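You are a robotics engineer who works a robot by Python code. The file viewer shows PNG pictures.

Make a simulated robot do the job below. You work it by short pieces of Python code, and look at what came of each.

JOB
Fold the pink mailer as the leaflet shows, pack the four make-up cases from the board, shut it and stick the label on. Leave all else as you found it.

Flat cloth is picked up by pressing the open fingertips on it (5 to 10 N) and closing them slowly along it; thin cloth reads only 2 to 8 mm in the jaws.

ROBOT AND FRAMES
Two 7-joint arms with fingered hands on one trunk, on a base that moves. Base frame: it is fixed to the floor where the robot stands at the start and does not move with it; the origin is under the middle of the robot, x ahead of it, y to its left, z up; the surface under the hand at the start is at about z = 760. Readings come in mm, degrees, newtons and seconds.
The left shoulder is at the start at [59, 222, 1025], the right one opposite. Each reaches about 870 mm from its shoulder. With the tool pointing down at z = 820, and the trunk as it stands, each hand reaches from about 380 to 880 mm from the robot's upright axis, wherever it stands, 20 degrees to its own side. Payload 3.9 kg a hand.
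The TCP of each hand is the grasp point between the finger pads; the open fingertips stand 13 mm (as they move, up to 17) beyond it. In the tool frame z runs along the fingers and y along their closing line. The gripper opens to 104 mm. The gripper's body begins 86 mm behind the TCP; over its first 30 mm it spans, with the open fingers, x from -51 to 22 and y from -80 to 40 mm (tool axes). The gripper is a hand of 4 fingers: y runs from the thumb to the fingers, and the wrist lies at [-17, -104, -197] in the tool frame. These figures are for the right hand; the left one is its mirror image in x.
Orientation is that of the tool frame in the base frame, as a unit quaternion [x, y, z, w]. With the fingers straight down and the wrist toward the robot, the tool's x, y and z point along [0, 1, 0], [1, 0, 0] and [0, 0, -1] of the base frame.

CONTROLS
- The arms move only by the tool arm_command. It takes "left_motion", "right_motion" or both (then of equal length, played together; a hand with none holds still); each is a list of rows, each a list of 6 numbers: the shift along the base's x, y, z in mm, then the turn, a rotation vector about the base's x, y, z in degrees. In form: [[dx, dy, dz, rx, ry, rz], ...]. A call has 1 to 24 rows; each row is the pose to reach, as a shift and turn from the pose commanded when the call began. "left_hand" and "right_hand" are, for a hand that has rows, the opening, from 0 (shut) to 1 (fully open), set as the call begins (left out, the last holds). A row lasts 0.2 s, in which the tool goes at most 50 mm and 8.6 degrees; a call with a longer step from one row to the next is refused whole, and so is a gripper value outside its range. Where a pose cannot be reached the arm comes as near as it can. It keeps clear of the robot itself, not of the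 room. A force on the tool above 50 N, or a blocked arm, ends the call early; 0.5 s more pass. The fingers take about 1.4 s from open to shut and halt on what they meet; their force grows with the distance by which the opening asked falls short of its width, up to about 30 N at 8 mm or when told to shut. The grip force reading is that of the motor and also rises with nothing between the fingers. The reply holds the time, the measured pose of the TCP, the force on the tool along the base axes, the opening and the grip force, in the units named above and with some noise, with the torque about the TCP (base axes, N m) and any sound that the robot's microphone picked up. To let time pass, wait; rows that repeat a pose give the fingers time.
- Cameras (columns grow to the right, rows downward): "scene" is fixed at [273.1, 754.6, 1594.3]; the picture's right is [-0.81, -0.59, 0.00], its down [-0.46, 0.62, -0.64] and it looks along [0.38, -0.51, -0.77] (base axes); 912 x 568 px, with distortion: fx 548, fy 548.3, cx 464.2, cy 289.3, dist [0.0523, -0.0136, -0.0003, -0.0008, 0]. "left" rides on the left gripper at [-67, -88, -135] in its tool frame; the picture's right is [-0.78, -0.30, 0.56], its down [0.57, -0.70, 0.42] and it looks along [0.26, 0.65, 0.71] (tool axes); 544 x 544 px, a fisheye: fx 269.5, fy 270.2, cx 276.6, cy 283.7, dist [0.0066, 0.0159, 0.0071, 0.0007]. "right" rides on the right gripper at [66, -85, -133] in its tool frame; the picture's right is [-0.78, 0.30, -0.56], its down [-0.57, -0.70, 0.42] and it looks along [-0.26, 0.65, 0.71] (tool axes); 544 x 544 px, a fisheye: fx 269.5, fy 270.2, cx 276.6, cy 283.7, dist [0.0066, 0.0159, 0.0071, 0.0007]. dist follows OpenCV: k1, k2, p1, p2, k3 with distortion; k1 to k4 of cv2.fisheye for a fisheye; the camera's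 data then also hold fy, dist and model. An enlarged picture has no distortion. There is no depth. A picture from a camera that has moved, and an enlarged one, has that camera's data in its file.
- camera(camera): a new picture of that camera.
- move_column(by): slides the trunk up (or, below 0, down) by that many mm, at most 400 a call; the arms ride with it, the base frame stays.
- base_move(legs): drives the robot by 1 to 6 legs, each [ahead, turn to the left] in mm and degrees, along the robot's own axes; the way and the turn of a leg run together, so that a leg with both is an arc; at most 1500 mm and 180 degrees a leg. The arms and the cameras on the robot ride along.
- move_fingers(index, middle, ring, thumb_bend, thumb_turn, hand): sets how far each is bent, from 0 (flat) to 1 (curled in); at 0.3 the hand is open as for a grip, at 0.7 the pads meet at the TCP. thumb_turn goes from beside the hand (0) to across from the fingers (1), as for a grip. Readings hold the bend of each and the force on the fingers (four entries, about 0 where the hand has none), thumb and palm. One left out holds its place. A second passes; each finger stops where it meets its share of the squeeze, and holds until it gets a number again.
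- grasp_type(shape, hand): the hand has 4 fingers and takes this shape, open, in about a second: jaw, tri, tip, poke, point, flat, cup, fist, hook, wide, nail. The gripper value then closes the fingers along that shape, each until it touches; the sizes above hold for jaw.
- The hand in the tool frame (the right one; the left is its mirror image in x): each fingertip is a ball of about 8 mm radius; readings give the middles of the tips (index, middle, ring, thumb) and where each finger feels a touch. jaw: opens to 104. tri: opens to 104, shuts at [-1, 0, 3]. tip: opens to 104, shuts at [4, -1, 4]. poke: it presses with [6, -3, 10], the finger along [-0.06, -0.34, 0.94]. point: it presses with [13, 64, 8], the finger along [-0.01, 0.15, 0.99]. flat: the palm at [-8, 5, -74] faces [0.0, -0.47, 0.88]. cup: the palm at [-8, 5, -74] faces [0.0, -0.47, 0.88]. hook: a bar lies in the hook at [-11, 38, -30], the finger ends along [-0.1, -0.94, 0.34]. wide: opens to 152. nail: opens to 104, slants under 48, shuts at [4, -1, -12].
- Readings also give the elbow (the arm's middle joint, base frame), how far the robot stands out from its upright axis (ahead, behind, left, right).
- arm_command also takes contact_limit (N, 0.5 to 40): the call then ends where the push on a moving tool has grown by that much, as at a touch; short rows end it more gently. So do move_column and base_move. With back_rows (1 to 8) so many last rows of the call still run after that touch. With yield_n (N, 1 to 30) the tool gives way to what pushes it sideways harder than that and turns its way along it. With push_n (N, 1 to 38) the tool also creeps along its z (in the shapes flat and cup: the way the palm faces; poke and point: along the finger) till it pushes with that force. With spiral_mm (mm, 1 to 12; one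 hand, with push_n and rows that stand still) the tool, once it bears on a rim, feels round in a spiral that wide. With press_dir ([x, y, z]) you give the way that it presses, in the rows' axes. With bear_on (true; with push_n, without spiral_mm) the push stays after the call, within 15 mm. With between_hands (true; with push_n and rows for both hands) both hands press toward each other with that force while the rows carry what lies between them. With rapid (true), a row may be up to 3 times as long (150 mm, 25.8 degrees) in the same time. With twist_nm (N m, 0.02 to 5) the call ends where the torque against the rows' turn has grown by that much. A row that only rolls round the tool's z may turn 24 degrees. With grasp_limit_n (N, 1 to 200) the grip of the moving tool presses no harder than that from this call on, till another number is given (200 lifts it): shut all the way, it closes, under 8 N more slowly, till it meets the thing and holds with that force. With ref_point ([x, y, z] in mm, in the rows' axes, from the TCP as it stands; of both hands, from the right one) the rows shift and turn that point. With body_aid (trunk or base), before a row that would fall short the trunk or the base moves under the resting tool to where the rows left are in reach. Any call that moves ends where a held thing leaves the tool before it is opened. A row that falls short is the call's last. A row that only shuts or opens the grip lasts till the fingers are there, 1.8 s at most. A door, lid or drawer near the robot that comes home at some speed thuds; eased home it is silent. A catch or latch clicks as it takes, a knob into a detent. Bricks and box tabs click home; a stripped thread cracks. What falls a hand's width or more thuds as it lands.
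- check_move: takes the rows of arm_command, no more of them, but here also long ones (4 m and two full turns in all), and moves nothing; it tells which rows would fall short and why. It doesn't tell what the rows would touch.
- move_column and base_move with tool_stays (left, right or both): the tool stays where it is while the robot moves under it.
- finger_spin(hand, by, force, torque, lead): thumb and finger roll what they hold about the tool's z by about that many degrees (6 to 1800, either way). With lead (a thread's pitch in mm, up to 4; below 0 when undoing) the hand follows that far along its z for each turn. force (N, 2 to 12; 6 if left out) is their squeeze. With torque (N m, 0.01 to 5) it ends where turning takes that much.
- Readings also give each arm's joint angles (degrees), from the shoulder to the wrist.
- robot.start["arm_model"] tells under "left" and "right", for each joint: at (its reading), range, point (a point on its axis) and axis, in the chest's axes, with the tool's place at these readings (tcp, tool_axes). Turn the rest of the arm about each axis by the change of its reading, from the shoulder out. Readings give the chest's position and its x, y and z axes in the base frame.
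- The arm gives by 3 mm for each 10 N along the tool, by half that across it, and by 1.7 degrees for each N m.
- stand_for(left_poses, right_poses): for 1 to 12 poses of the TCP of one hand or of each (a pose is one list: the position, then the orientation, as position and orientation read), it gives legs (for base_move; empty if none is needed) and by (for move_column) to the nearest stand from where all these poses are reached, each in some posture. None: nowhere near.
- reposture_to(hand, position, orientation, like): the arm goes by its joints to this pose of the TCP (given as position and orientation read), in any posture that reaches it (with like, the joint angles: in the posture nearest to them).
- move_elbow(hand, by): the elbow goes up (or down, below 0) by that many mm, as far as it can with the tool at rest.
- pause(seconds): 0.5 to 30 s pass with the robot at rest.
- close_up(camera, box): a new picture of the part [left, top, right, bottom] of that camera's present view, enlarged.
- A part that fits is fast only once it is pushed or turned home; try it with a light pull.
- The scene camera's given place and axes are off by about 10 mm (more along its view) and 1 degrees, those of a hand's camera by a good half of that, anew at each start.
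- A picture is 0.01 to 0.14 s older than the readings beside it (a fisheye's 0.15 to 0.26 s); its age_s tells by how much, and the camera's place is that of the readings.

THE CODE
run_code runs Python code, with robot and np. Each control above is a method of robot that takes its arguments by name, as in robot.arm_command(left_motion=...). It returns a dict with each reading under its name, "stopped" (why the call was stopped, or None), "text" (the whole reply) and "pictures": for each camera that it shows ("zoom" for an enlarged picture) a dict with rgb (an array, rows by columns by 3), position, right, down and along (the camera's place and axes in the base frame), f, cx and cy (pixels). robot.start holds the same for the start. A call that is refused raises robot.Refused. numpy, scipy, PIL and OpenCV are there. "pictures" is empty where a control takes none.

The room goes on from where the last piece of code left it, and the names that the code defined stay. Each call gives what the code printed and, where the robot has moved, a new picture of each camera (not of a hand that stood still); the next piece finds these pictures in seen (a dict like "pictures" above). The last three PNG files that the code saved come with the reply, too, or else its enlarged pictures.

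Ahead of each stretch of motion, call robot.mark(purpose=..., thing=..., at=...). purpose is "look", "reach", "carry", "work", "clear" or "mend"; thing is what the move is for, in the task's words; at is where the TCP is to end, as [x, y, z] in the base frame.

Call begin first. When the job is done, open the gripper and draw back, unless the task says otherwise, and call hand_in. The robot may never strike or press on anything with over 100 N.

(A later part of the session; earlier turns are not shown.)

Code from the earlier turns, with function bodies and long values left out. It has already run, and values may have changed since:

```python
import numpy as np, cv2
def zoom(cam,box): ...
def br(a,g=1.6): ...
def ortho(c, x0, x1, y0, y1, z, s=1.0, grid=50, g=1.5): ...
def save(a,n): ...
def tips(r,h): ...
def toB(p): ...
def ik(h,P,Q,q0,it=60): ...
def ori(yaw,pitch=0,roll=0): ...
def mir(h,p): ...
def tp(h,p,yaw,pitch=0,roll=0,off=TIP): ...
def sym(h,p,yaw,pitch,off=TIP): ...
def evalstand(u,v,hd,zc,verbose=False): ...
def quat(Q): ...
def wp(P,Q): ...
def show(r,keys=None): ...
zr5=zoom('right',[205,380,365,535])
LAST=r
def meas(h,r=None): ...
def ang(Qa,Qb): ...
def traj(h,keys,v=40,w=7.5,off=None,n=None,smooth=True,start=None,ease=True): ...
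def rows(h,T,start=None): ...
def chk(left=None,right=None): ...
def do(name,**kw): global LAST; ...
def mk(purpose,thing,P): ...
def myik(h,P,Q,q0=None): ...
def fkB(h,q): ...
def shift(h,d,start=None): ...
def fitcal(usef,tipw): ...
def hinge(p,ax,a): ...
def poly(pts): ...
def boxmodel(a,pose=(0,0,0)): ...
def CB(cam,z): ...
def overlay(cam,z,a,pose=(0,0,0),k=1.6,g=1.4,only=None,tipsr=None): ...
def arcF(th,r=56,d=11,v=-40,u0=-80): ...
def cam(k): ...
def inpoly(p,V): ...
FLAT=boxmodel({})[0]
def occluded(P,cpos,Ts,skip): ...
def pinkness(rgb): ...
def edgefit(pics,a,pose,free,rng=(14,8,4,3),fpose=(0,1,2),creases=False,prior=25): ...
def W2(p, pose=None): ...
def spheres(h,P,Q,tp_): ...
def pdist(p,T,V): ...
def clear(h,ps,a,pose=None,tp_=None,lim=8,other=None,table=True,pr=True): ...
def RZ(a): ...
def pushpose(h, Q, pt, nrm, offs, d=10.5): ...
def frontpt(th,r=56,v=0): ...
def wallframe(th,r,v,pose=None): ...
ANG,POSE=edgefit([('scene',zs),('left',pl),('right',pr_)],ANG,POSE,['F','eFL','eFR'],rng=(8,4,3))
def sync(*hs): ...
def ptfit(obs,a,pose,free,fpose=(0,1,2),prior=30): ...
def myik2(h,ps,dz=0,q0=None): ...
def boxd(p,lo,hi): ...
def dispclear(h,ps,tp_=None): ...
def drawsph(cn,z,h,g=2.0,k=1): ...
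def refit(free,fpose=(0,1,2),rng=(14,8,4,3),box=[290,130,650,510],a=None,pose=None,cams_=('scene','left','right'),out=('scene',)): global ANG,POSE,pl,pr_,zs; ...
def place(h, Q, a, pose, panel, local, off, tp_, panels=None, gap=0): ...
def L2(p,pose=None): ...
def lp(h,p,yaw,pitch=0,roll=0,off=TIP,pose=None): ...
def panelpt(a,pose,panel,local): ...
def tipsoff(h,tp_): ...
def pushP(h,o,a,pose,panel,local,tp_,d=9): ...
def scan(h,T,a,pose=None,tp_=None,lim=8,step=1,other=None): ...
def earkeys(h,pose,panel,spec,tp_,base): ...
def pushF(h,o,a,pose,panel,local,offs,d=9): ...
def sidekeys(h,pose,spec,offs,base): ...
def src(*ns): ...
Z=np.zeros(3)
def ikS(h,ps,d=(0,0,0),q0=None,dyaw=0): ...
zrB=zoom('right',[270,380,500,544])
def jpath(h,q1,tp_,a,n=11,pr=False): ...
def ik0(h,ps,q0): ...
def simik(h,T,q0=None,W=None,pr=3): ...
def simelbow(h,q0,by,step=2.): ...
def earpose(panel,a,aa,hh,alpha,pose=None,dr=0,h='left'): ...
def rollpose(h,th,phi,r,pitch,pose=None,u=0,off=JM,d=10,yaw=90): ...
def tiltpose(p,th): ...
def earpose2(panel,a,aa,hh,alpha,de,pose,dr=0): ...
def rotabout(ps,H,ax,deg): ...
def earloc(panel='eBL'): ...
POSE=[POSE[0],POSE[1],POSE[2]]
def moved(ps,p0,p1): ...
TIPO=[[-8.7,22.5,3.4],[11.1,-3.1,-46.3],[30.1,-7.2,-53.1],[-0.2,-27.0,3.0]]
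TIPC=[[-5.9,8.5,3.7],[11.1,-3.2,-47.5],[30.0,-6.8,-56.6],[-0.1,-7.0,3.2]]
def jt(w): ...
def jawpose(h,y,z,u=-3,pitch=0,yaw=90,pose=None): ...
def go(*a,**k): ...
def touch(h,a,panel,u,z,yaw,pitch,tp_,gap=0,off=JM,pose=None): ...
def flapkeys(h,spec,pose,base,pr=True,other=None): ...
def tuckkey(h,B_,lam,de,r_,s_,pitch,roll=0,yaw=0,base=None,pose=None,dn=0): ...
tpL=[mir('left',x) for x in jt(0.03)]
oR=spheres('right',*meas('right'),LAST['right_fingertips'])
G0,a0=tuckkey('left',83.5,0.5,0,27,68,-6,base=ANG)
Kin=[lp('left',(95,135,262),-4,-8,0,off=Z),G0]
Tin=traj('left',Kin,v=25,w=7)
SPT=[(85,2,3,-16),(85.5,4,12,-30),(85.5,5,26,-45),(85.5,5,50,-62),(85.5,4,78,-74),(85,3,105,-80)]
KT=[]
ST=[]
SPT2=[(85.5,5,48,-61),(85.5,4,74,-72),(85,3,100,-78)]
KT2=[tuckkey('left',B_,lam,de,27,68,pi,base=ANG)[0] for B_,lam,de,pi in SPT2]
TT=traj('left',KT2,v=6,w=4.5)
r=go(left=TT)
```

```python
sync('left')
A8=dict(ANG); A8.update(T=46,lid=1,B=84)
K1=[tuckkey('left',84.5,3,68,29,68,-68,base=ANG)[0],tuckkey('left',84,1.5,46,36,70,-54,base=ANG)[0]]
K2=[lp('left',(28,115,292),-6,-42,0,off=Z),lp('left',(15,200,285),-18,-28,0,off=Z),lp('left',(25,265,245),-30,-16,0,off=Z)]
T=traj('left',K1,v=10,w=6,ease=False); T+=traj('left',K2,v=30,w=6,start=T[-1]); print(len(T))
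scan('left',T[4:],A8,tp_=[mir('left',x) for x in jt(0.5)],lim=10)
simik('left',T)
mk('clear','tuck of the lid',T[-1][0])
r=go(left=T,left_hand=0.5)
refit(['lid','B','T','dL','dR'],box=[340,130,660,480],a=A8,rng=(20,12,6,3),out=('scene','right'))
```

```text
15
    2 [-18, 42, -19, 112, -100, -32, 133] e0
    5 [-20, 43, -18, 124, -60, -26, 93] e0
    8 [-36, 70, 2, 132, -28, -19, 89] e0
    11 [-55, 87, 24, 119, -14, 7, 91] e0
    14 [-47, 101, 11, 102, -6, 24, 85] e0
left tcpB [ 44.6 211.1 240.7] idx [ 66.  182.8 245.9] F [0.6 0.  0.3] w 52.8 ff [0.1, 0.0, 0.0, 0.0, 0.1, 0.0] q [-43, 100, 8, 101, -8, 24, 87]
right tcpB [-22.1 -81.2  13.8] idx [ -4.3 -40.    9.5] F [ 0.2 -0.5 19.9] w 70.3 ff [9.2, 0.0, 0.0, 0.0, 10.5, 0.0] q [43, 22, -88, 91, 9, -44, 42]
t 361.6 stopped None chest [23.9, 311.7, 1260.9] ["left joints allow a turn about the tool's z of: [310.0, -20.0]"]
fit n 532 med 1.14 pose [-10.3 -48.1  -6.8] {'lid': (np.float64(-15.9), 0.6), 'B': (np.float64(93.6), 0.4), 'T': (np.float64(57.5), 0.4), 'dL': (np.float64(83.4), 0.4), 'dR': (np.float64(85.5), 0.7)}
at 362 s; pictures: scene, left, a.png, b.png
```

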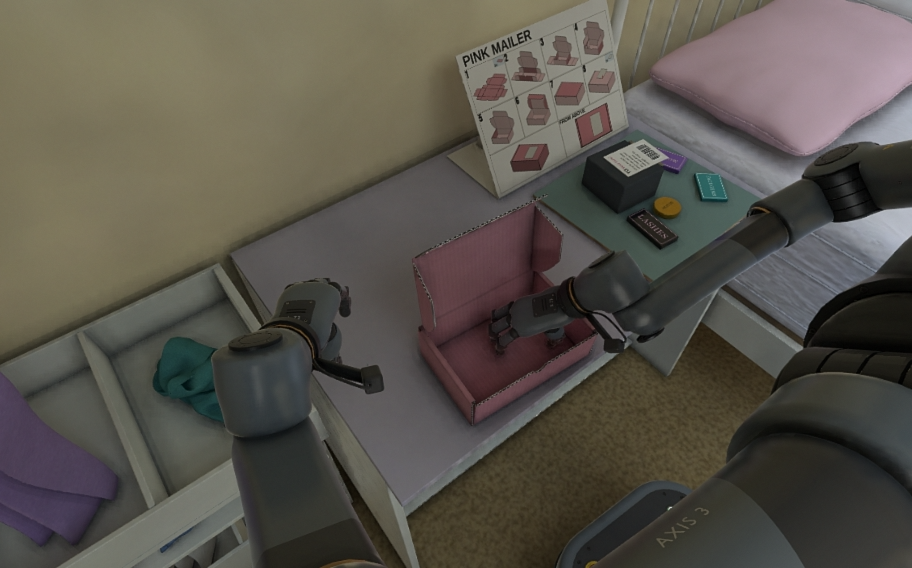

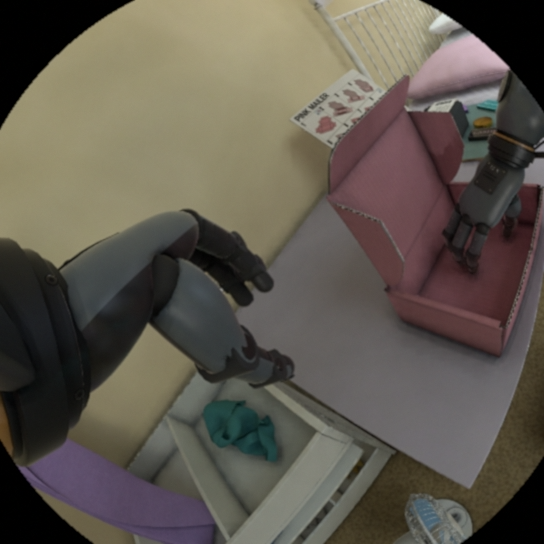

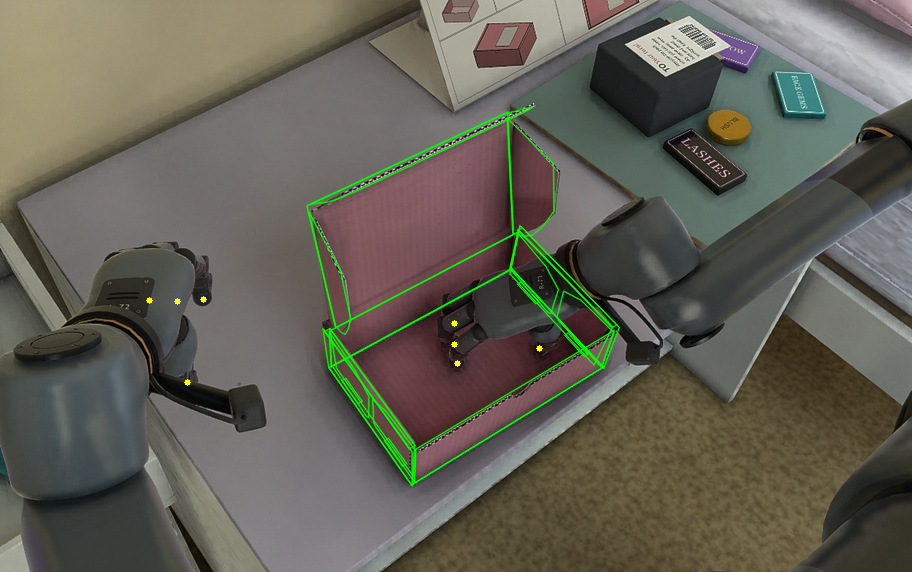

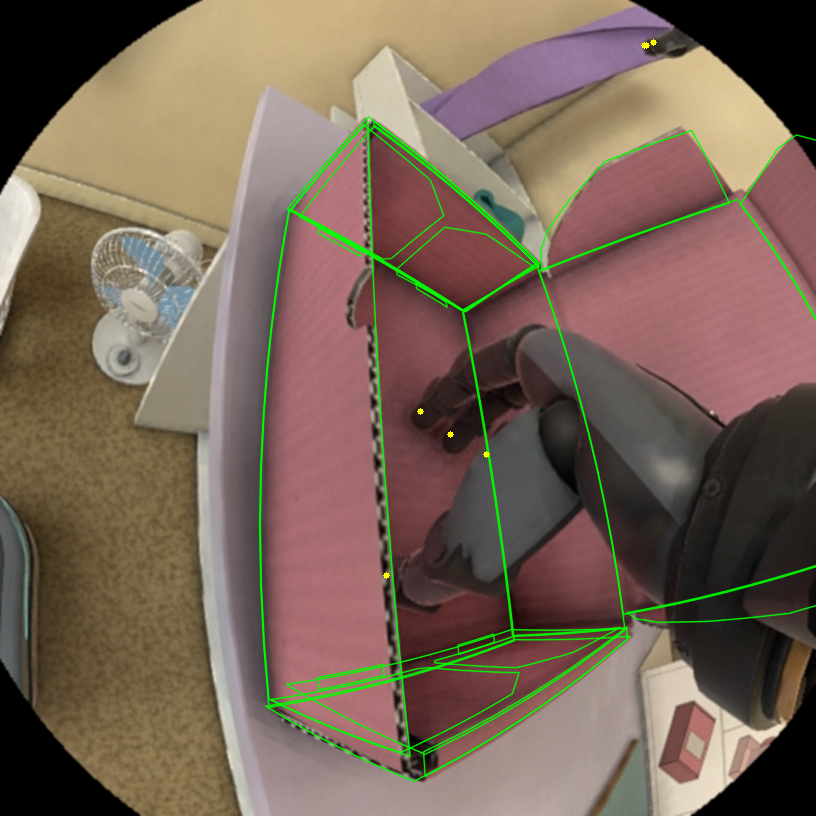

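```python
refit(['lid','T','dL','dR'],box=[340,130,660,480],a=dict(B=83.7,lid=1,T=52),rng=(10,6,4,3),out=('scene',))
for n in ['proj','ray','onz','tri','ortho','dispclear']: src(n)
print(CB)
zsB3=zoom('scene',[615,130,745,260])
print({k:(v if k!='rgb' else v.shape) for k,v in zsB3.items()})
```

```text
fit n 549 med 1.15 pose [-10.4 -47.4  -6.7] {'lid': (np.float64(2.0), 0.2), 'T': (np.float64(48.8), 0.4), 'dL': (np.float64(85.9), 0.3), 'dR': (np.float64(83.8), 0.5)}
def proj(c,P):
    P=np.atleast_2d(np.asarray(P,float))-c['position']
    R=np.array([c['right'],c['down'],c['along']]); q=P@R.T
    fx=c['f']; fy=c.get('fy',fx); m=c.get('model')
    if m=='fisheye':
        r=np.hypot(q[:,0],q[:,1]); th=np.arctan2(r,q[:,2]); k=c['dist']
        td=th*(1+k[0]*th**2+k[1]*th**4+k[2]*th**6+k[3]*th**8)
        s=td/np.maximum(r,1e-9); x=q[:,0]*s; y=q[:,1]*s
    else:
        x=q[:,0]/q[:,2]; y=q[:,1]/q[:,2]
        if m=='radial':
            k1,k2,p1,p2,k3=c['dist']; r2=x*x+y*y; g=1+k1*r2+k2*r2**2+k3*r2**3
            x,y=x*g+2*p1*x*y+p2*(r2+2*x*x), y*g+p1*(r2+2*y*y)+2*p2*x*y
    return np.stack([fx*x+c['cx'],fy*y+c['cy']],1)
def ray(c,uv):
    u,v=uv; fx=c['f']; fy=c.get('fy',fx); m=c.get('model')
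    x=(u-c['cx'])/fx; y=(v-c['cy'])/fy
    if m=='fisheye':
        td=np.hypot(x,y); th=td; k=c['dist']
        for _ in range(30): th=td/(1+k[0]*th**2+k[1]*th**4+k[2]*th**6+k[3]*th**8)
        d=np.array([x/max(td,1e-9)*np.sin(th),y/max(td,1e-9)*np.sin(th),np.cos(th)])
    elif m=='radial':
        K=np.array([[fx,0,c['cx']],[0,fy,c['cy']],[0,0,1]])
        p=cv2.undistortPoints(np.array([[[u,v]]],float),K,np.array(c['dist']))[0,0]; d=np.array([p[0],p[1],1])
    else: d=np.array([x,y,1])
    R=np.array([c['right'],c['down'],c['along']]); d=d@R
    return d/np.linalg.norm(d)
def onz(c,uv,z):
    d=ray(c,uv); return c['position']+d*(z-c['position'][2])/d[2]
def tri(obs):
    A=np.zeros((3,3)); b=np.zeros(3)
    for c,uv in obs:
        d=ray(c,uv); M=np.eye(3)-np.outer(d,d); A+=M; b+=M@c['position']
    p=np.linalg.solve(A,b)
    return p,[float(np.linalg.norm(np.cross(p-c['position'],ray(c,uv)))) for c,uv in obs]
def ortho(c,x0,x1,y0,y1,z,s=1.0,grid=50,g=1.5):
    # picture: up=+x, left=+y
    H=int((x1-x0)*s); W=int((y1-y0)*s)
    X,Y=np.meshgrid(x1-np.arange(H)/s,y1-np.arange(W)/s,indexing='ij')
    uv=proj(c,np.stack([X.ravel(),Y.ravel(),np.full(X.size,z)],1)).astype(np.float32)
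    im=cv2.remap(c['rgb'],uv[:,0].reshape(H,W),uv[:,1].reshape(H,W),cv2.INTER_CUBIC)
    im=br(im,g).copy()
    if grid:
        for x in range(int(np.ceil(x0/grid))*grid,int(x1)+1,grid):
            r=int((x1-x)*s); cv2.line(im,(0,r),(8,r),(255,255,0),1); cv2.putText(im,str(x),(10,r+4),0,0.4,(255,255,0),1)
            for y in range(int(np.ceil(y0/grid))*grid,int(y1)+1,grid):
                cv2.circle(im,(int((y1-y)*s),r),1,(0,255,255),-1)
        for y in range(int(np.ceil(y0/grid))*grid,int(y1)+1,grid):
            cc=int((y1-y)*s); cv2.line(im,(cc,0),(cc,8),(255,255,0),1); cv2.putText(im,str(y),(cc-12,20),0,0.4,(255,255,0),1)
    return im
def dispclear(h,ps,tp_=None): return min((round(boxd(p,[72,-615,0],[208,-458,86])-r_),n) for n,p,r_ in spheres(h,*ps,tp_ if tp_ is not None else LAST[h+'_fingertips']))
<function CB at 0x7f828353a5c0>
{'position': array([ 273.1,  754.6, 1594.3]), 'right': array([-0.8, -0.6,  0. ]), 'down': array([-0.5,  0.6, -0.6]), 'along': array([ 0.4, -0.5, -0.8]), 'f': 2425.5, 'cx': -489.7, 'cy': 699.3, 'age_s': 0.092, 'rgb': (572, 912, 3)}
at 362 s; pictures: a.png
```

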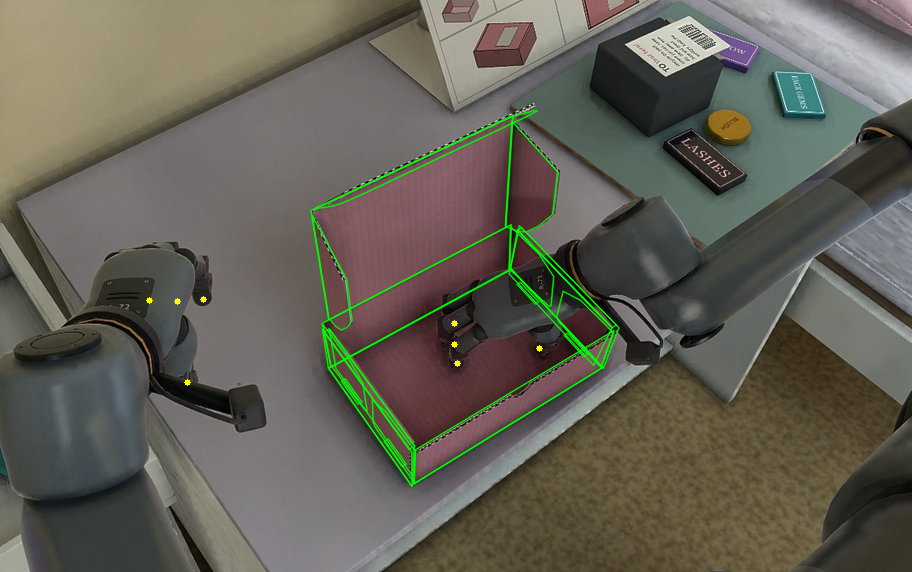

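```python
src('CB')
ANG.update(T=46,lid=1.5,dL=84.5,dR=85)
save(br(zsB3['rgb']),'a.png')
o1=ortho(CB('scene',zsB3),-80,260,-780,-400,20,s=2.2)
o2=ortho(CB('right',zrB),-80,260,-780,-400,20,s=2.2)
save(o1,'b.png'); save(o2,'c.png')
print(CB('right',zrB)['position'],CB('right',zr5)['position'],CB('scene',zsB3)['position'])
```

```text
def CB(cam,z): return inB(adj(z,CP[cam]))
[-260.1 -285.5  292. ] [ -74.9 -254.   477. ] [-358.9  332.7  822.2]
at 362 s; pictures: a.png, b.png, c.png
```

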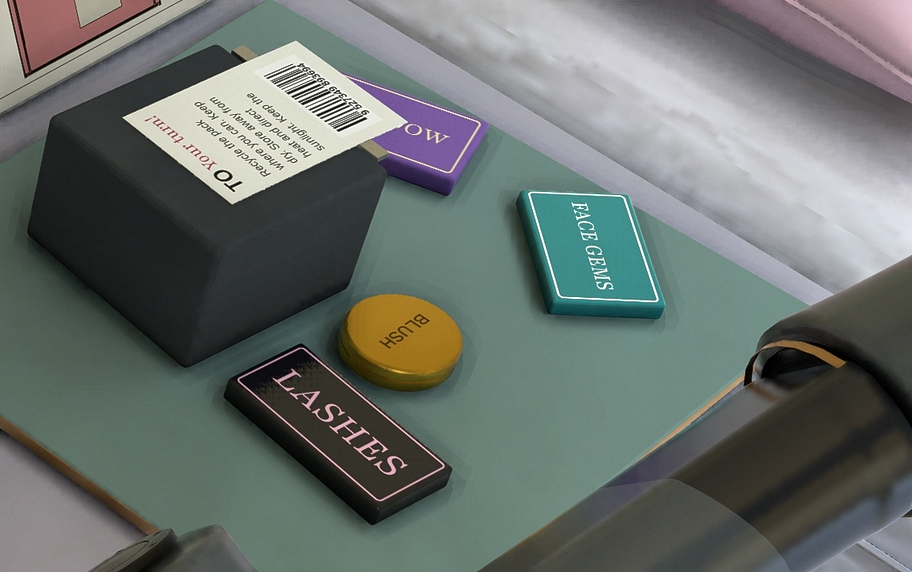

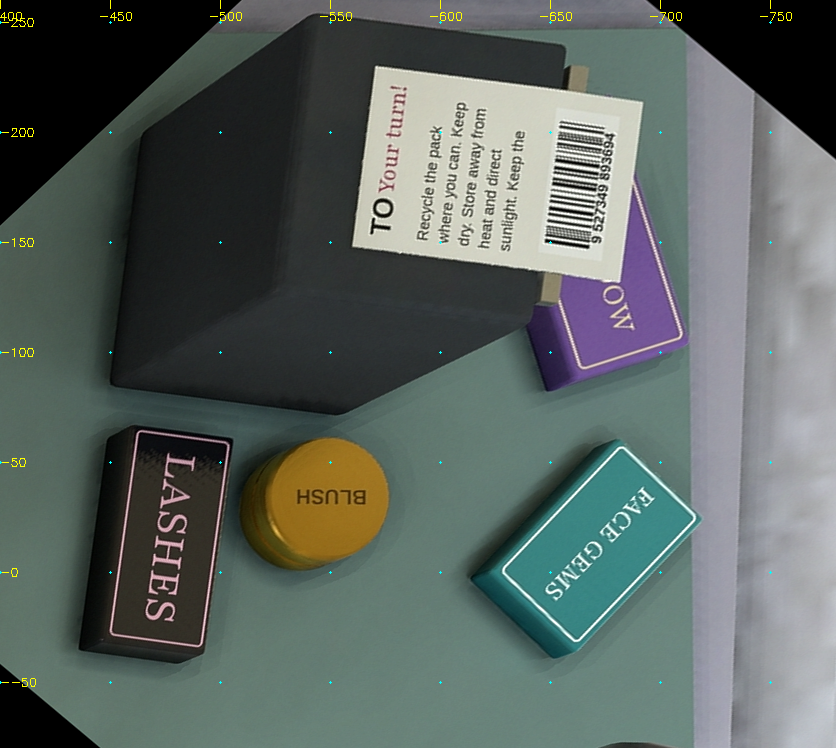

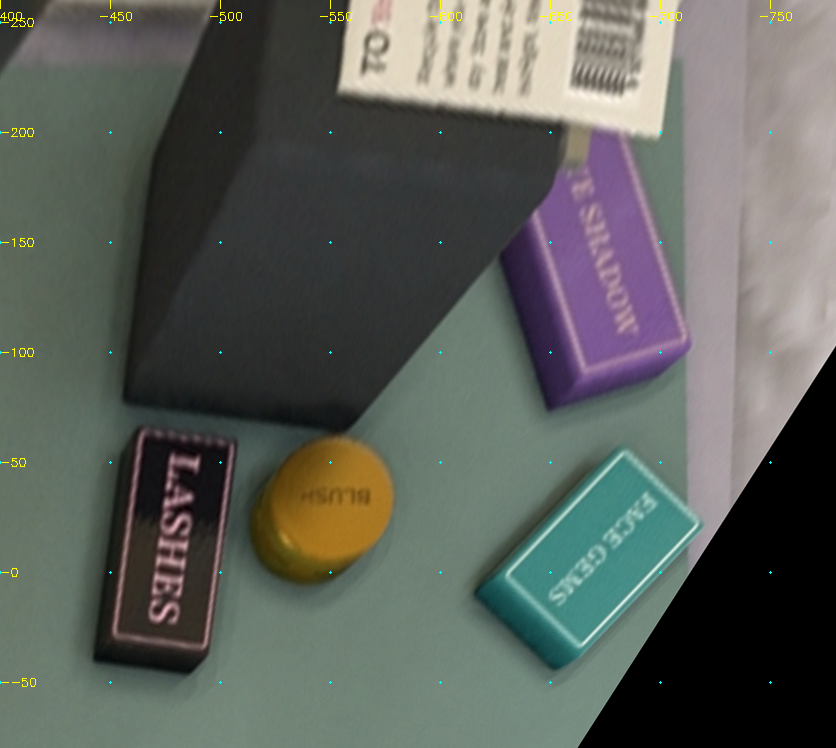

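```python
print(TIPO,TIPC)
o3=ortho(CB('right',zr5),-80,260,-780,-400,20,s=2.2); save(o3,'a.png')
IT=dict(lash=((14.5,-478),-7.4,99,45),blush=((34,-551),0,54,54),gems=((12.6,-672.5),-44.3,82,51),purp=((153,-670),18,116,52))
def rectd(p,c,an,L,W,z0,z1):
    q=RZ(-an)@(np.array(p)-[c[0],c[1],0]); return boxd(q,[-L/2,-W/2,z0],[L/2,W/2,z1])
OBS=dict(disp=((143,-521.5),-6.7,116,107,0,82),label=((138,-550),-7.5,77,112,81,85))
def envclear(h,ps,tp_,skip=(),lim=25,extra={}):
    S=spheres(h,*ps,tp_); out=[]
    O=dict(OBS); O.update({k:(*v,5,20) for k,v in IT.items() if k not in skip}); O.update(extra)
    for k,o in O.items():
        if k=='blush': d=min((np.hypot(max(np.hypot(p[0]-o[0][0],p[1]-o[0][1])-27,0),max(p[2]-o[5],0))-r_,n) for n,p,r_ in S)
        else: d=min((rectd(p,*o)-r_,n) for n,p,r_ in S)
        if d[0]<lim: out.append('%s-%s:%.0f'%(d[1],k,d[0]))
    return ' '.join(out)
for nm,P,yw,w in(('lash',(9,-477.3,21),82.6,.56),('blush',(34,-551,21),75,.68),('gems',(12.6,-672.5,21),45.7,.66),('purp',(139,-674.5,21),-72,.64),('purp',(153,-670,21),-72,.64)):
    ps=tp('right',P,yw,0,0,off=Z); print(nm,myik2('right',ps),myik2('right',ps,-60),envclear('right',ps,jt(w),skip=(nm,)))
for P,yw in(((-12,45,16),90),((-20,40,16),90),((27,-42,16),0),((10,-42,16),0),((10,-42,31),0),((-38,-45,16),75),((-38,-40,16),80)):
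    ps=lp('right',P,yw,0,0,off=Z); print(P,yw,myik2('right',ps),end=''); o=clear('right',ps,ANG,tp_=jt(0.62),lim=22,table=False,pr=False); print([(v[0],k[1],round(v[1])) for k,v in o.items() if k[1]!='base'])
```

```text
[[-8.7, 22.5, 3.4], [11.1, -3.1, -46.3], [30.1, -7.2, -53.1], [-0.2, -27.0, 3.0]] [[-5.9, 8.5, 3.7], [11.1, -3.2, -47.5], [30.0, -6.8, -56.6], [-0.1, -7.0, 3.2]]
lash [48, 60, -88, 62, -37, 51, 69] e0 m59 [53, 68, -87, 72, -39, 52, 75] e0 m60 th8-blush:11
blush [46, 57, -84, 46, -32, 58, 66] e0 m44 [50, 66, -84, 58, -35, 58, 72] e0 m56 rpip-disp:-3 rpp-label:16 itip-lash:-5
gems [39, 65, -83, 45, -17, 48, 72] e0 m43 [41, 75, -81, 57, -22, 47, 79] e0 m55 rdp-purp:15
purp [41, 31, -40, 39, 14, -62, 91] e0 m37 [38, 38, -38, 56, 16, -73, 89] e0 m42 th4-label:13
purp [46, 29, -47, 31, 19, -59, 92] e0 m29 [42, 35, -39, 50, 16, -71, 89] e0 m44 th4-label:7
(-12, 45, 16) 90 [53, 8, -81, 72, 66, -39, -18] e0 m31[('idip', 'iL', 21), ('mpip', 'mL', 13), ('mpip', 'iL', 8), ('mpip', 'eFL', 13), ('mpip', 'eBL', 15), ('mpip', 'oL', 16), ('mmp', 'eFL', 13), ('mmp', 'eBL', 16), ('mmp', 'oL', 17), ('mmp', 'iL', 9), ('mdip', 'eFL', 13), ('mdip', 'eBL', 15), ('mdip', 'oL', 16), ('mdip', 'iL', 9), ('mtip', 'iL', 21), ('rpip', 'eBL', 17), ('rpip', 'oL', 21), ('rpip', 'mL', 17), ('rpip', 'iL', 13), ('rmp', 'eBL', 17), ('rmp', 'oL', 21), ('rmp', 'iL', 13), ('rdip', 'eBL', 16), ('rdip', 'oL', 20), ('rdip', 'iL', 13), ('rtip', 'iL', 22), ('wrist', 'dR', 6), ('wrist', 'T', 13)]
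(-20, 40, 16) 90 [52, 9, -81, 75, 63, -40, -16] e0 m32[('mpip', 'eFL', 17), ('mpip', 'oL', 21), ('mpip', 'mL', 17), ('mpip', 'iL', 13), ('mmp', 'eFL', 18), ('mmp', 'oL', 22), ('mmp', 'iL', 14), ('mdip', 'eFL', 18), ('mdip', 'oL', 21), ('mdip', 'iL', 14), ('rpip', 'eBL', 22), ('rpip', 'mL', 21), ('rpip', 'iL', 18), ('rmp', 'iL', 18), ('rdip', 'eBL', 21), ('rdip', 'iL', 18), ('wrist', 'dR', 7), ('wrist', 'T', 19)]
(27, -42, 16) 0 [31, 5, -72, 77, -7, -74, 83] e0 m28[('imcp', 'lid', 22), ('ipip', 'B', 11), ('ipip', 'lid', 17), ('imp', 'B', 10), ('idp', 'B', 7), ('itip', 'B', 5), ('mmp', 'lid', 17), ('mpip', 'B', -3), ('mpip', 'lid', 3), ('mmp', 'B', -4), ('mdip', 'B', -5), ('mtip', 'B', 5), ('rpip', 'B', 2), ('rpip', 'lid', 6), ('rmp', 'B', 0), ('rmp', 'lid', 17), ('rdip', 'B', -2), ('rtip', 'B', 5)]
(10, -42, 16) 0 [28, 5, -72, 79, -9, -76, 83] e0 m28[('mpip', 'B', 13), ('mpip', 'lid', 17), ('mmp', 'B', 13), ('mdip', 'B', 11), ('mtip', 'B', 22), ('rpip', 'B', 18), ('rpip', 'lid', 22), ('rmp', 'B', 17), ('rdip', 'B', 15)]
(10, -42, 31) 0 [28, 5, -71, 82, -9, -78, 82] e0 m28[('mpip', 'B', 15), ('mpip', 'lid', 15), ('mmp', 'B', 15), ('mmp', 'lid', 18), ('mdip', 'B', 13), ('rpip', 'B', 20), ('rpip', 'lid', 20), ('rmp', 'B', 19), ('rmp', 'lid', 21), ('rdip', 'B', 17)]
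(-38, -45, 16) 75 [40, 26, -79, 96, 38, -42, 8] e0 m48[('th4', 'F', 16), ('th4', 'mR', 16), ('th7', 'iR', 13), ('th4', 'eFR', 15), ('th4', 'oR', 21)]
(-38, -40, 16) 80 [42, 25, -80, 95, 45, -41, 1] e0 m48[('th4', 'F', 20), ('th4', 'eFR', 19), ('th4', 'mR', 20), ('th7', 'iR', 17), ('ring', 'dR', 22), ('wrist', 'dR', 16)]
at 362 s; pictures: a.png
```

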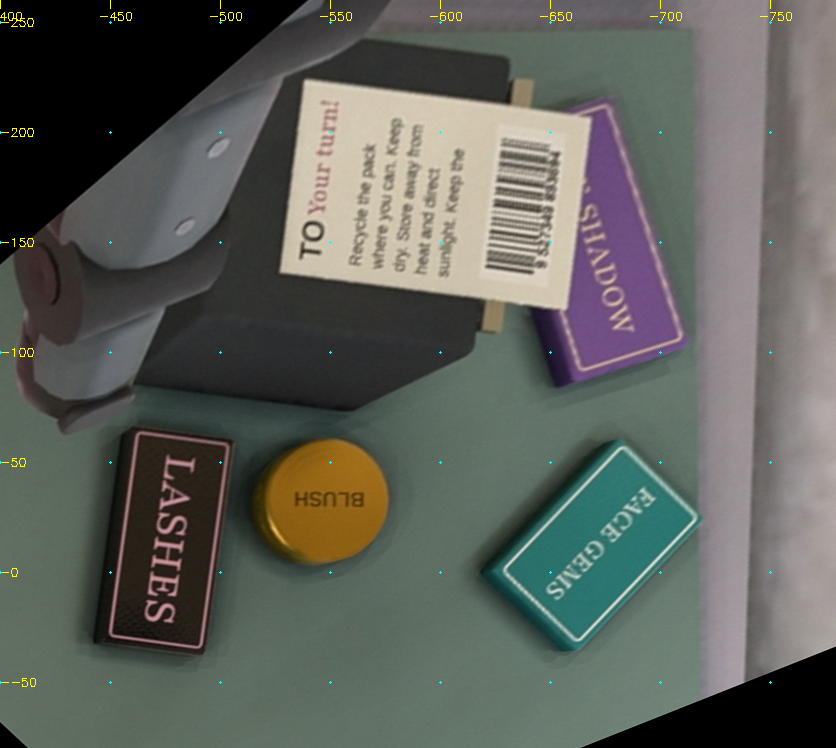

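```python
sync('right')
HL=tp('right',(12,-477.8,70),82.6,0,0,off=Z)
K=[shift('right',(-4,0,45)),lp('right',(-30,-75,120),60,-2,-7,off=Z),lp('right',(-42,-190,138),66,-1,-3,off=Z),tp('right',(-25,-390,125),74,0,0,off=Z),HL]
T=traj('right',K,v=38,w=7); print(len(T))
scan('right',T,ANG,tp_=jt(0.7),lim=14)
for ps in T[-6:]: print(envclear('right',ps,jt(0.7)))
qs=simik('right',T,pr=2); chk(right=T)
simik('right',traj('right',[shift('right',(0,0,-48),HL)],v=15,start=HL),q0=qs[-1])
```

```text
15
5 rdip-dR:14






    1 [46, 27, -85, 102, 14, -51, 41] e0
    3 [47, 39, -82, 118, 21, -54, 40] e0
    5 [46, 56, -81, 129, 30, -46, 33] e0
    7 [51, 70, -84, 131, 47, -33, 16] e0
    9 [61, 77, -89, 125, 84, -27, -20] e0
    11 [59, 77, -82, 111, 113, -37, -54] e0
    13 [54, 70, -77, 91, 123, -48, -76] e0
    14 [53, 68, -76, 86, 124, -51, -81] e0
check: every row is in reach
right fingertips at the last pose, as now bent (base frame): [[436.0, -76.0, 817.0], [456.0, -85.0, 817.0], [477.0, -93.0, 821.0], [415.0, -165.0, 820.0]]
    2 [51, 64, -76, 81, 124, -50, -84] e0
    4 [50, 61, -76, 78, 124, -50, -86] e0
at 362 s; pictures: scene
```

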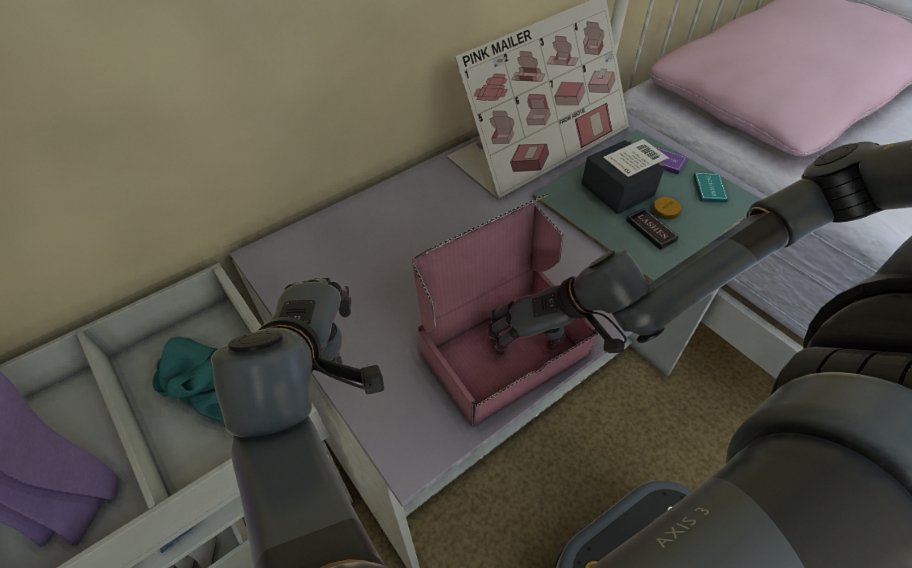

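```python
mk('reach','LASHES case',HL[0])
r=go(right=T)
if not r['stopped']:
    r=do('grasp_type',shape='tri',hand='right'); sync('right'); show(r); print(r['right_fingertips'])
prA=cam('right'); zA=zoom('right',[150,150,450,450])
save(ortho(CB('right',prA),-80,260,-780,-400,20,s=2.2),'a.png')
```

```text
left tcpB [ 47.9 213.2 238.7] idx [ 69.4 184.9 243.9] F [ 0.6 -0.7  0.1] w 52.8 ff [0.1, 0.0, 0.0, 0.0, 0.0, 0.0] q [-43, 100, 8, 102, -8, 24, 87]
right tcpB [-22.9 -85.2  33.6] idx [ -4.9 -44.1  28.9] F [ 0.5  0.1 -0.4] w 70.8 ff [0.0, 0.0, 0.0, 0.0, 0.0, 0.0] q [43, 24, -86, 96, 10, -48, 41]
t 362.6 stopped stopped in row 3 (right hand): the held thing left the tool; the commanded pose is now the measured one chest [27.8, 310.7, 1261.0] ["right joints allow a turn about the tool's z of: [70.0, -40.0]", 'stopped in row 3 (right hand): the held thing left the tool; the commanded pose is now the measured one']
at 363 s; pictures: scene, right, a.png
```

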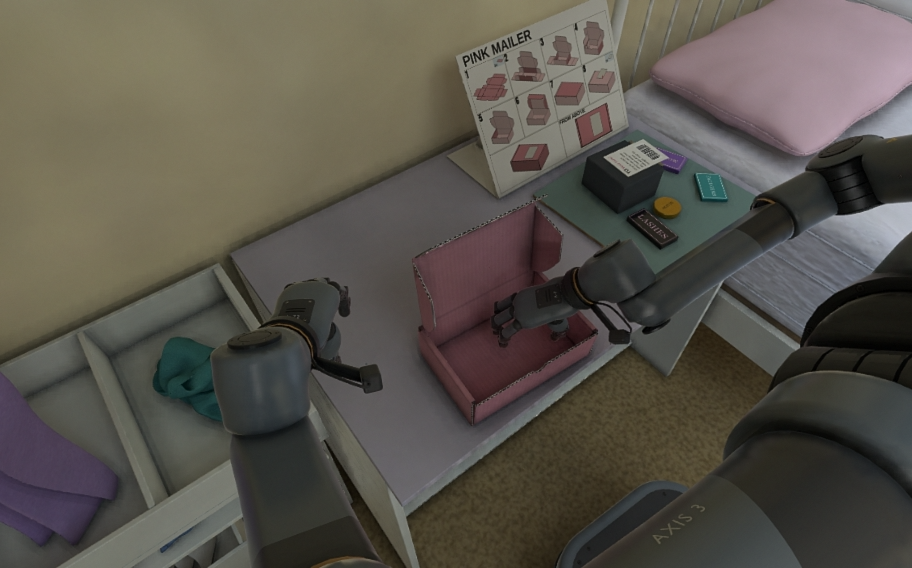

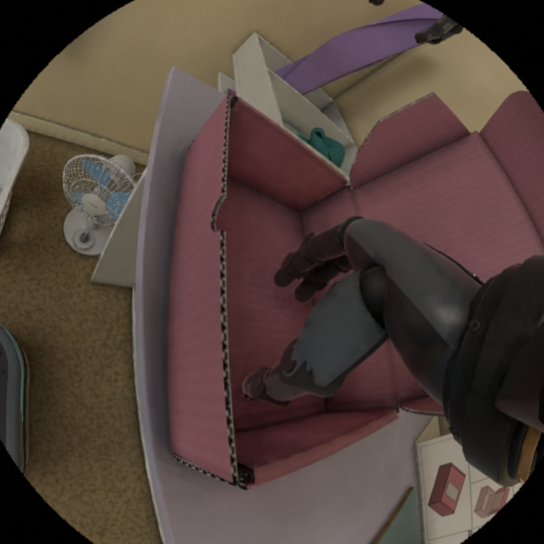

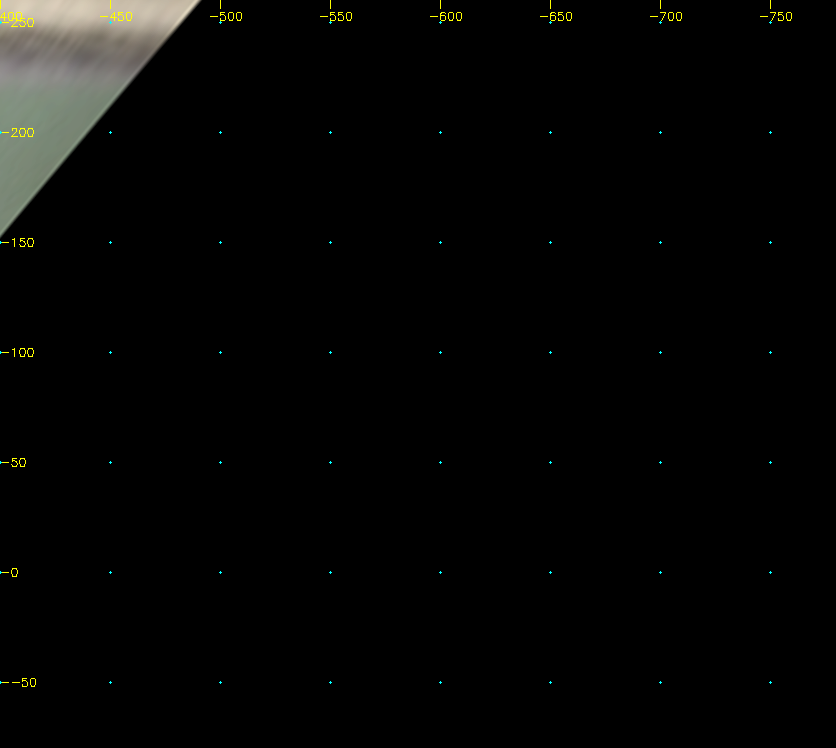

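```python
sync('right')
K=[shift('right',(-2,0,28)),lp('right',(-30,-75,120),60,-2,-7,off=Z),lp('right',(-42,-190,138),66,-1,-3,off=Z),tp('right',(-25,-390,125),74,0,0,off=Z),HL]
T=traj('right',K,v=38,w=7); scan('right',T,ANG,tp_=jt(0.7),lim=10)
r=go(right=T)
if not r['stopped']:
    r=do('grasp_type',shape='tri',hand='right'); show(r); print(r['right_fingertips'])
prA=cam('right')
save(ortho(CB('right',prA),-80,260,-780,-400,20,s=2.2),'a.png')
```

```text
left tcpB [ 46.8 213.  238.9] idx [ 68.3 184.8 244.1] F [ 0.6 -1.  -1.3] w 52.8 ff [0.0, 0.1, 0.1, 0.1, 0.0, 0.1] q [-42, 100, 7, 102, -8, 24, 86]
right tcpB [  11.5 -478.    69.5] idx [   6.2 -433.4   65.9] F [ 0.2 -0.3 -0.8] w 70.8 ff [0.0, 0.0, 0.0, 0.1, 0.1, 0.0] q [52, 68, -75, 87, 124, -50, -81]
t 365.8 stopped None chest [25.7, 311.4, 1263.5] ["right joints allow a turn about the tool's z of: [30.0, -130.0]"]
left tcpB [ 46.9 212.6 239.1] idx [ 68.4 184.4 244.3] F [0.  0.3 0.2] w 52.8 ff [0.1, 0.1, 0.0, 0.0, 0.0, 0.0] q [-42, 100, 7, 102, -8, 24, 87]
right tcpB [  12.  -478.1   69.7] idx [   7.2 -420.    67.6] F [-0.1 -0.  -0.1] w 96.2 ff [0.0, 0.0, 0.0, 0.0, 0.0, 0.1] q [52, 68, -75, 87, 124, -50, -81]
t 366.7 stopped None chest [25.7, 311.1, 1263.3] []
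[[12.3, 56.9, 2.1], [-10.3, 59.9, 4.3], [-30.5, -7.2, -52.4], [0.1, -59.3, 1.0]]
at 367 s; pictures: scene, right, a.png
```

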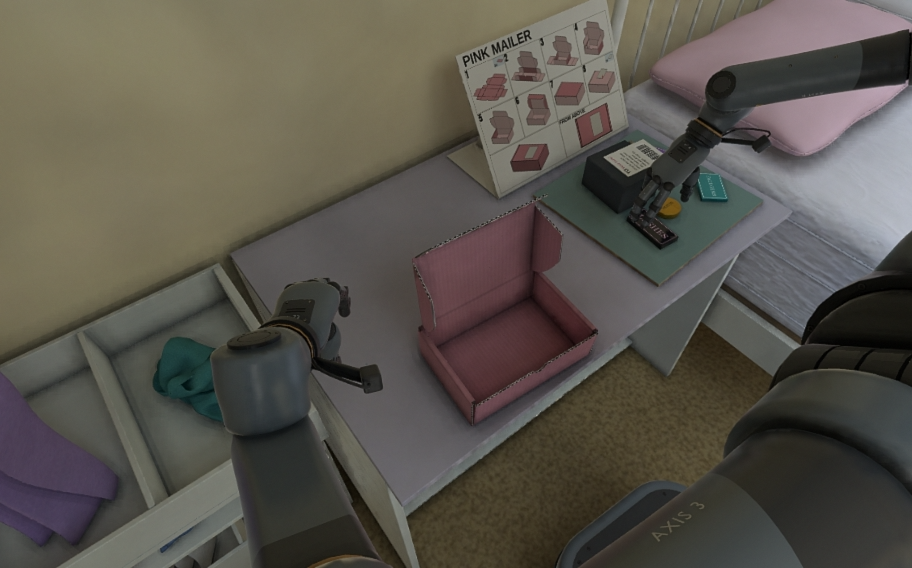

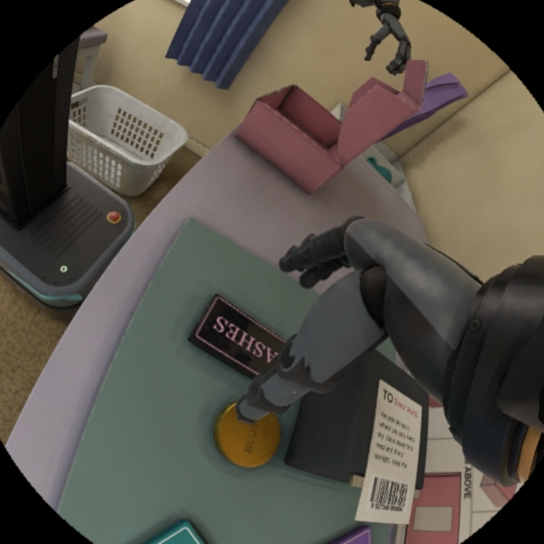

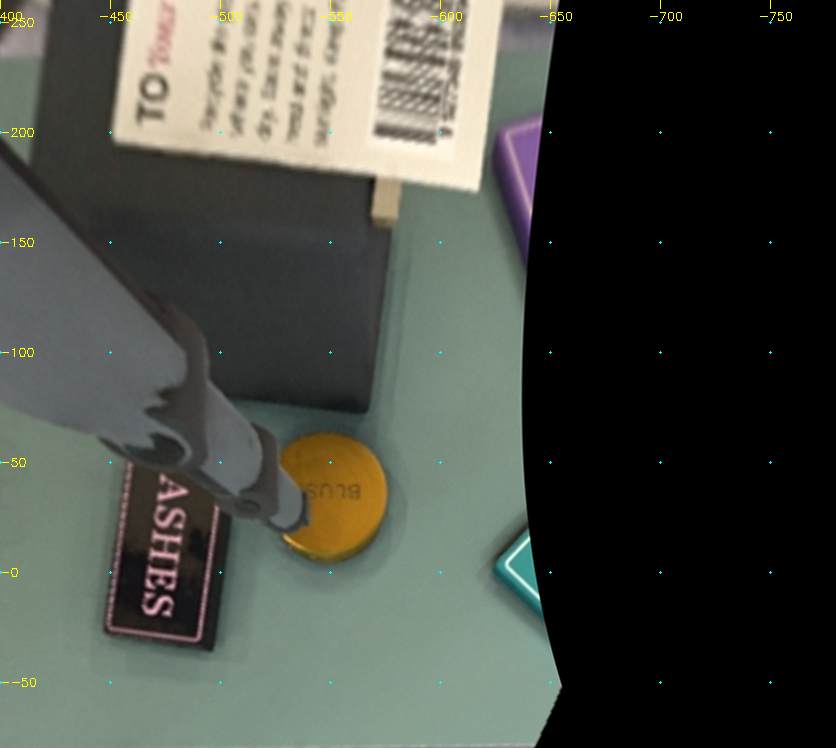

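```python
zA=zoom('right',[270,340,470,540]); save(br(zA['rgb']),'a.png')
GL=tp('right',(13,-477,18),82.6,0,0,off=Z)
mk('reach','LASHES case',GL[0])
T=traj('right',[shift('right',(0,0,11),GL)],v=14)
r=go(right=T,right_hand=0.58)
if not r['stopped']:
    r=go(right=traj('right',[shift('right',(0,0,-2),GL)],v=2.5,ease=False),contact_limit=2.5)
print(toB(tips(r,'right')).round(1),r['right_fingertips'])
```

```text
left tcpB [ 46.9 212.7 239. ] idx [ 68.4 184.5 244.2] F [-0.1  0.2  0.2] w 52.8 ff [0.1, 0.0, 0.1, 0.0, 0.0, 0.1] q [-42, 100, 7, 102, -8, 24, 87]
right tcpB [  12.4 -477.2   27.6] idx [   7.6 -438.    23.4] F [-0.7  0.6  0. ] w 60.7 ff [0.1, 0.0, 0.0, 0.1, 0.0, 0.1] q [49, 62, -74, 80, 123, -50, -85]
t 370.7 stopped None chest [25.7, 311.2, 1263.3] ["right joints allow a turn about the tool's z of: [30.0, -130.0]"]
left tcpB [ 46.8 212.7 239.2] idx [ 68.1 184.4 244.4] F [ 0.7  0.1 -0.1] w 52.8 ff [0.0, 0.1, 0.1, 0.0, 0.0, 0.0] q [-42, 100, 7, 102, -8, 24, 87]
right tcpB [  11.9 -476.6   19.1] idx [   7.1 -437.4   14.9] F [-0.1 -0.2  0.3] w 60.3 ff [0.1, 0.4, 0.0, 0.0, 0.0, 0.0] q [48, 61, -74, 78, 123, -50, -86]
t 372.5 stopped stopped in row 6 (right hand): the force on the tool changed by as much as was asked; the commanded pose now lies on the row's line, as far along as the tool got chest [25.5, 311.3, 1263.3] ["right joints allow a turn about the tool's z of: [30.0, -120.0]", "stopped in row 6 (right hand): the force on the tool changed by as much as was asked; the commanded pose now lies on the row's line, as far along as the tool got"]
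[[   7.1 -437.4   14.9]
 [  28.2 -439.9   15.6]
 [  40.4 -488.2   72.7]
 [   7.  -515.8   16.4]] [[9.8, 38.3, 4.4], [-11.4, 38.5, 3.7], [-29.8, -7.6, -53.6], [-0.2, -39.5, 2.5]]
at 373 s; pictures: scene, right, a.png
```

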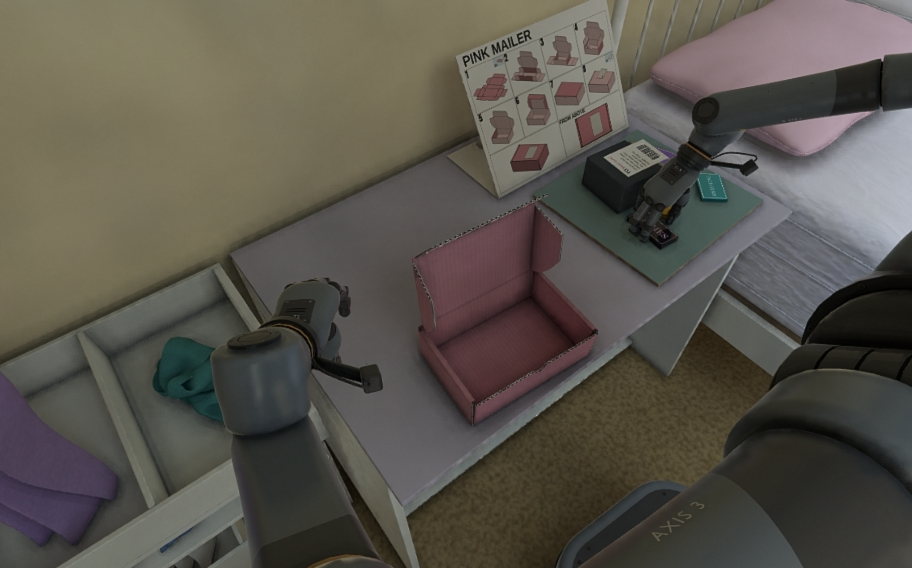

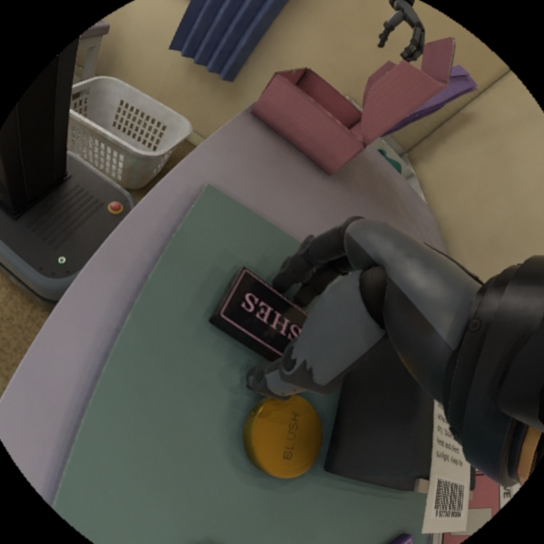

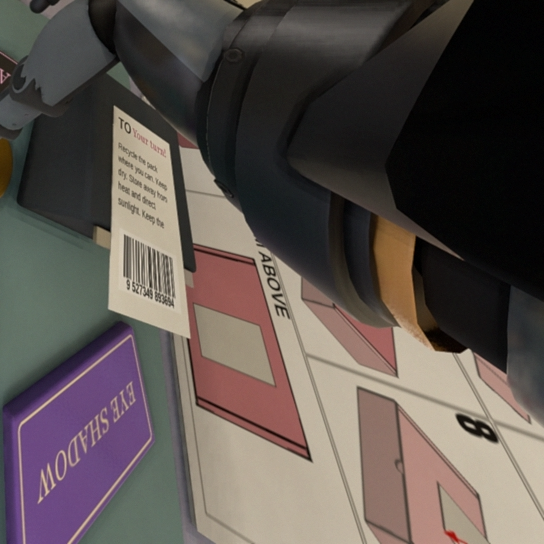

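```python
zA2=zoom('right',[340,370,510,540])
G=shift('right',(0,0,0.8))
r=go(right=[G],right_hand=0.0,grasp_limit_n=12); print(r['right_fingertips'],r.get('right_touch'))
def tri_(w):
    t=jt(w); t[2]=[-30,-7.5,-54]; t[0][2]=4.4; t[1][2]=4; return t
refit(['lid','T','dL','dR'],box=[340,130,660,480],cams_=('scene','left'),rng=(6,4,3),out=())
ANG.update(dL=84.5,dR=85)
PL=lp('right',(-13,44,14.3),88,0,0,off=Z)
K=[shift('right',(-2,3,35)),tp('right',(-25,-410,112),78,0,0,off=Z),lp('right',(-48,-170,128),76,0,0,off=Z),lp('right',(-36,0,116),84,0,0,off=Z),lp('right',(-17,42,80),88,0,0,off=Z),shift('right',(0,0,10),PL)]
T=traj('right',K,v=36,w=7); print(len(T))
scan('right',T,ANG,tp_=tri_(0.45),lim=14)
qs=simik('right',T,pr=2); chk(right=T)
def itemclear(ps,L,W,zb,c=(0,0),lim=15):
    # held item corners (tool x long) against the box
    M,Ts=boxmodel(ANG,POSE); best=(99,'')
    for x in np.linspace(-L/2,L/2,7):
        for y in np.linspace(-W/2,W/2,4):
            p=ps[0]+ps[1]@np.array([x+c[0],y+c[1],zb])
            for k,Tm in Ts.items():
                if k.startswith('sl') or k=='base': continue
                best=min(best,(pdist(p,Tm,FLAT[k]),k))
    return round(best[0]),best[1]
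print([itemclear(ps,99,45,14,(-2,0)) for ps in T])
```

```text
left tcpB [ 46.9 212.7 239.1] idx [ 68.2 184.4 244.3] F [ 0.1 -0.1  0. ] w 52.8 ff [0.1, 0.1, 0.0, 0.1, 0.0, 0.1] q [-42, 100, 7, 102, -8, 24, 87]
right tcpB [  11.6 -475.8   21.2] idx [   6.8 -445.5   17.8] F [0.2 0.9 0.6] w 44.9 ff [1.2, 1.3, 0.0, 0.0, 2.3, 0.0] q [48, 61, -74, 79, 123, -50, -85]
t 373.4 stopped None chest [25.7, 311.3, 1263.3] ["right joints allow a turn about the tool's z of: [30.0, -120.0]"]
[[8.7, 29.4, 3.4], [-11.0, 28.9, 4.5], [-29.8, -7.6, -53.6], [-0.4, -33.3, 3.3]] [[9.5, 23.1, 4.1], [-10.9, 22.4, 3.5], None, [0.3, -24.9, 3.2]]
fit n 413 med 0.4 pose [-10.8 -45.4  -6.5] {'lid': (np.float64(2.6), 0.1), 'T': (np.float64(42.8), 0.3), 'dL': (np.float64(86.1), 0.4), 'dR': (np.float64(81.7), 0.5)}
19
15 wrist-T:13
16 wrist-T:3
17 wrist-T:4
18 wrist-dR:11 itip-base:11 mpip-iL:12 mtip-base:12 wrist-T:12
    1 [51, 69, -75, 90, 122, -48, -78] e0
    3 [55, 76, -79, 109, 114, -39, -59] e0
    5 [59, 76, -85, 120, 97, -31, -37] e0
    7 [58, 71, -88, 127, 71, -29, -8] e0
    9 [54, 60, -85, 127, 52, -36, 12] e0
    11 [57, 47, -85, 121, 50, -40, 15] e0
    13 [61, 34, -86, 110, 53, -42, 14] e0
    15 [64, 20, -87, 94, 61, -39, 6] e0
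    17 [62, 12, -90, 79, 67, -33, -5] e0
    18 [61, 10, -91, 75, 68, -32, -7] e0
check: every row is in reach
right fingertips at the last pose, as now bent (base frame): [[520.0, 382.0, 782.0], [538.0, 375.0, 782.0], [542.0, 334.0, 840.0], [504.0, 322.0, 783.0]]
[(99, ''), (99, ''), (99, ''), (99, ''), (99, ''), (99, ''), (99, ''), (94, 'oR'), (64, 'oR'), (43, 'oR'), (36, 'dR'), (37, 'mR'), (37, 'F'), (34, 'F'), (29, 'F'), (16, 'F'), (16, 'F'), (18, 'F'), (18, 'F')]
at 373 s; pictures: scene, right, 617_zoom.png, 619_zoom.png
```

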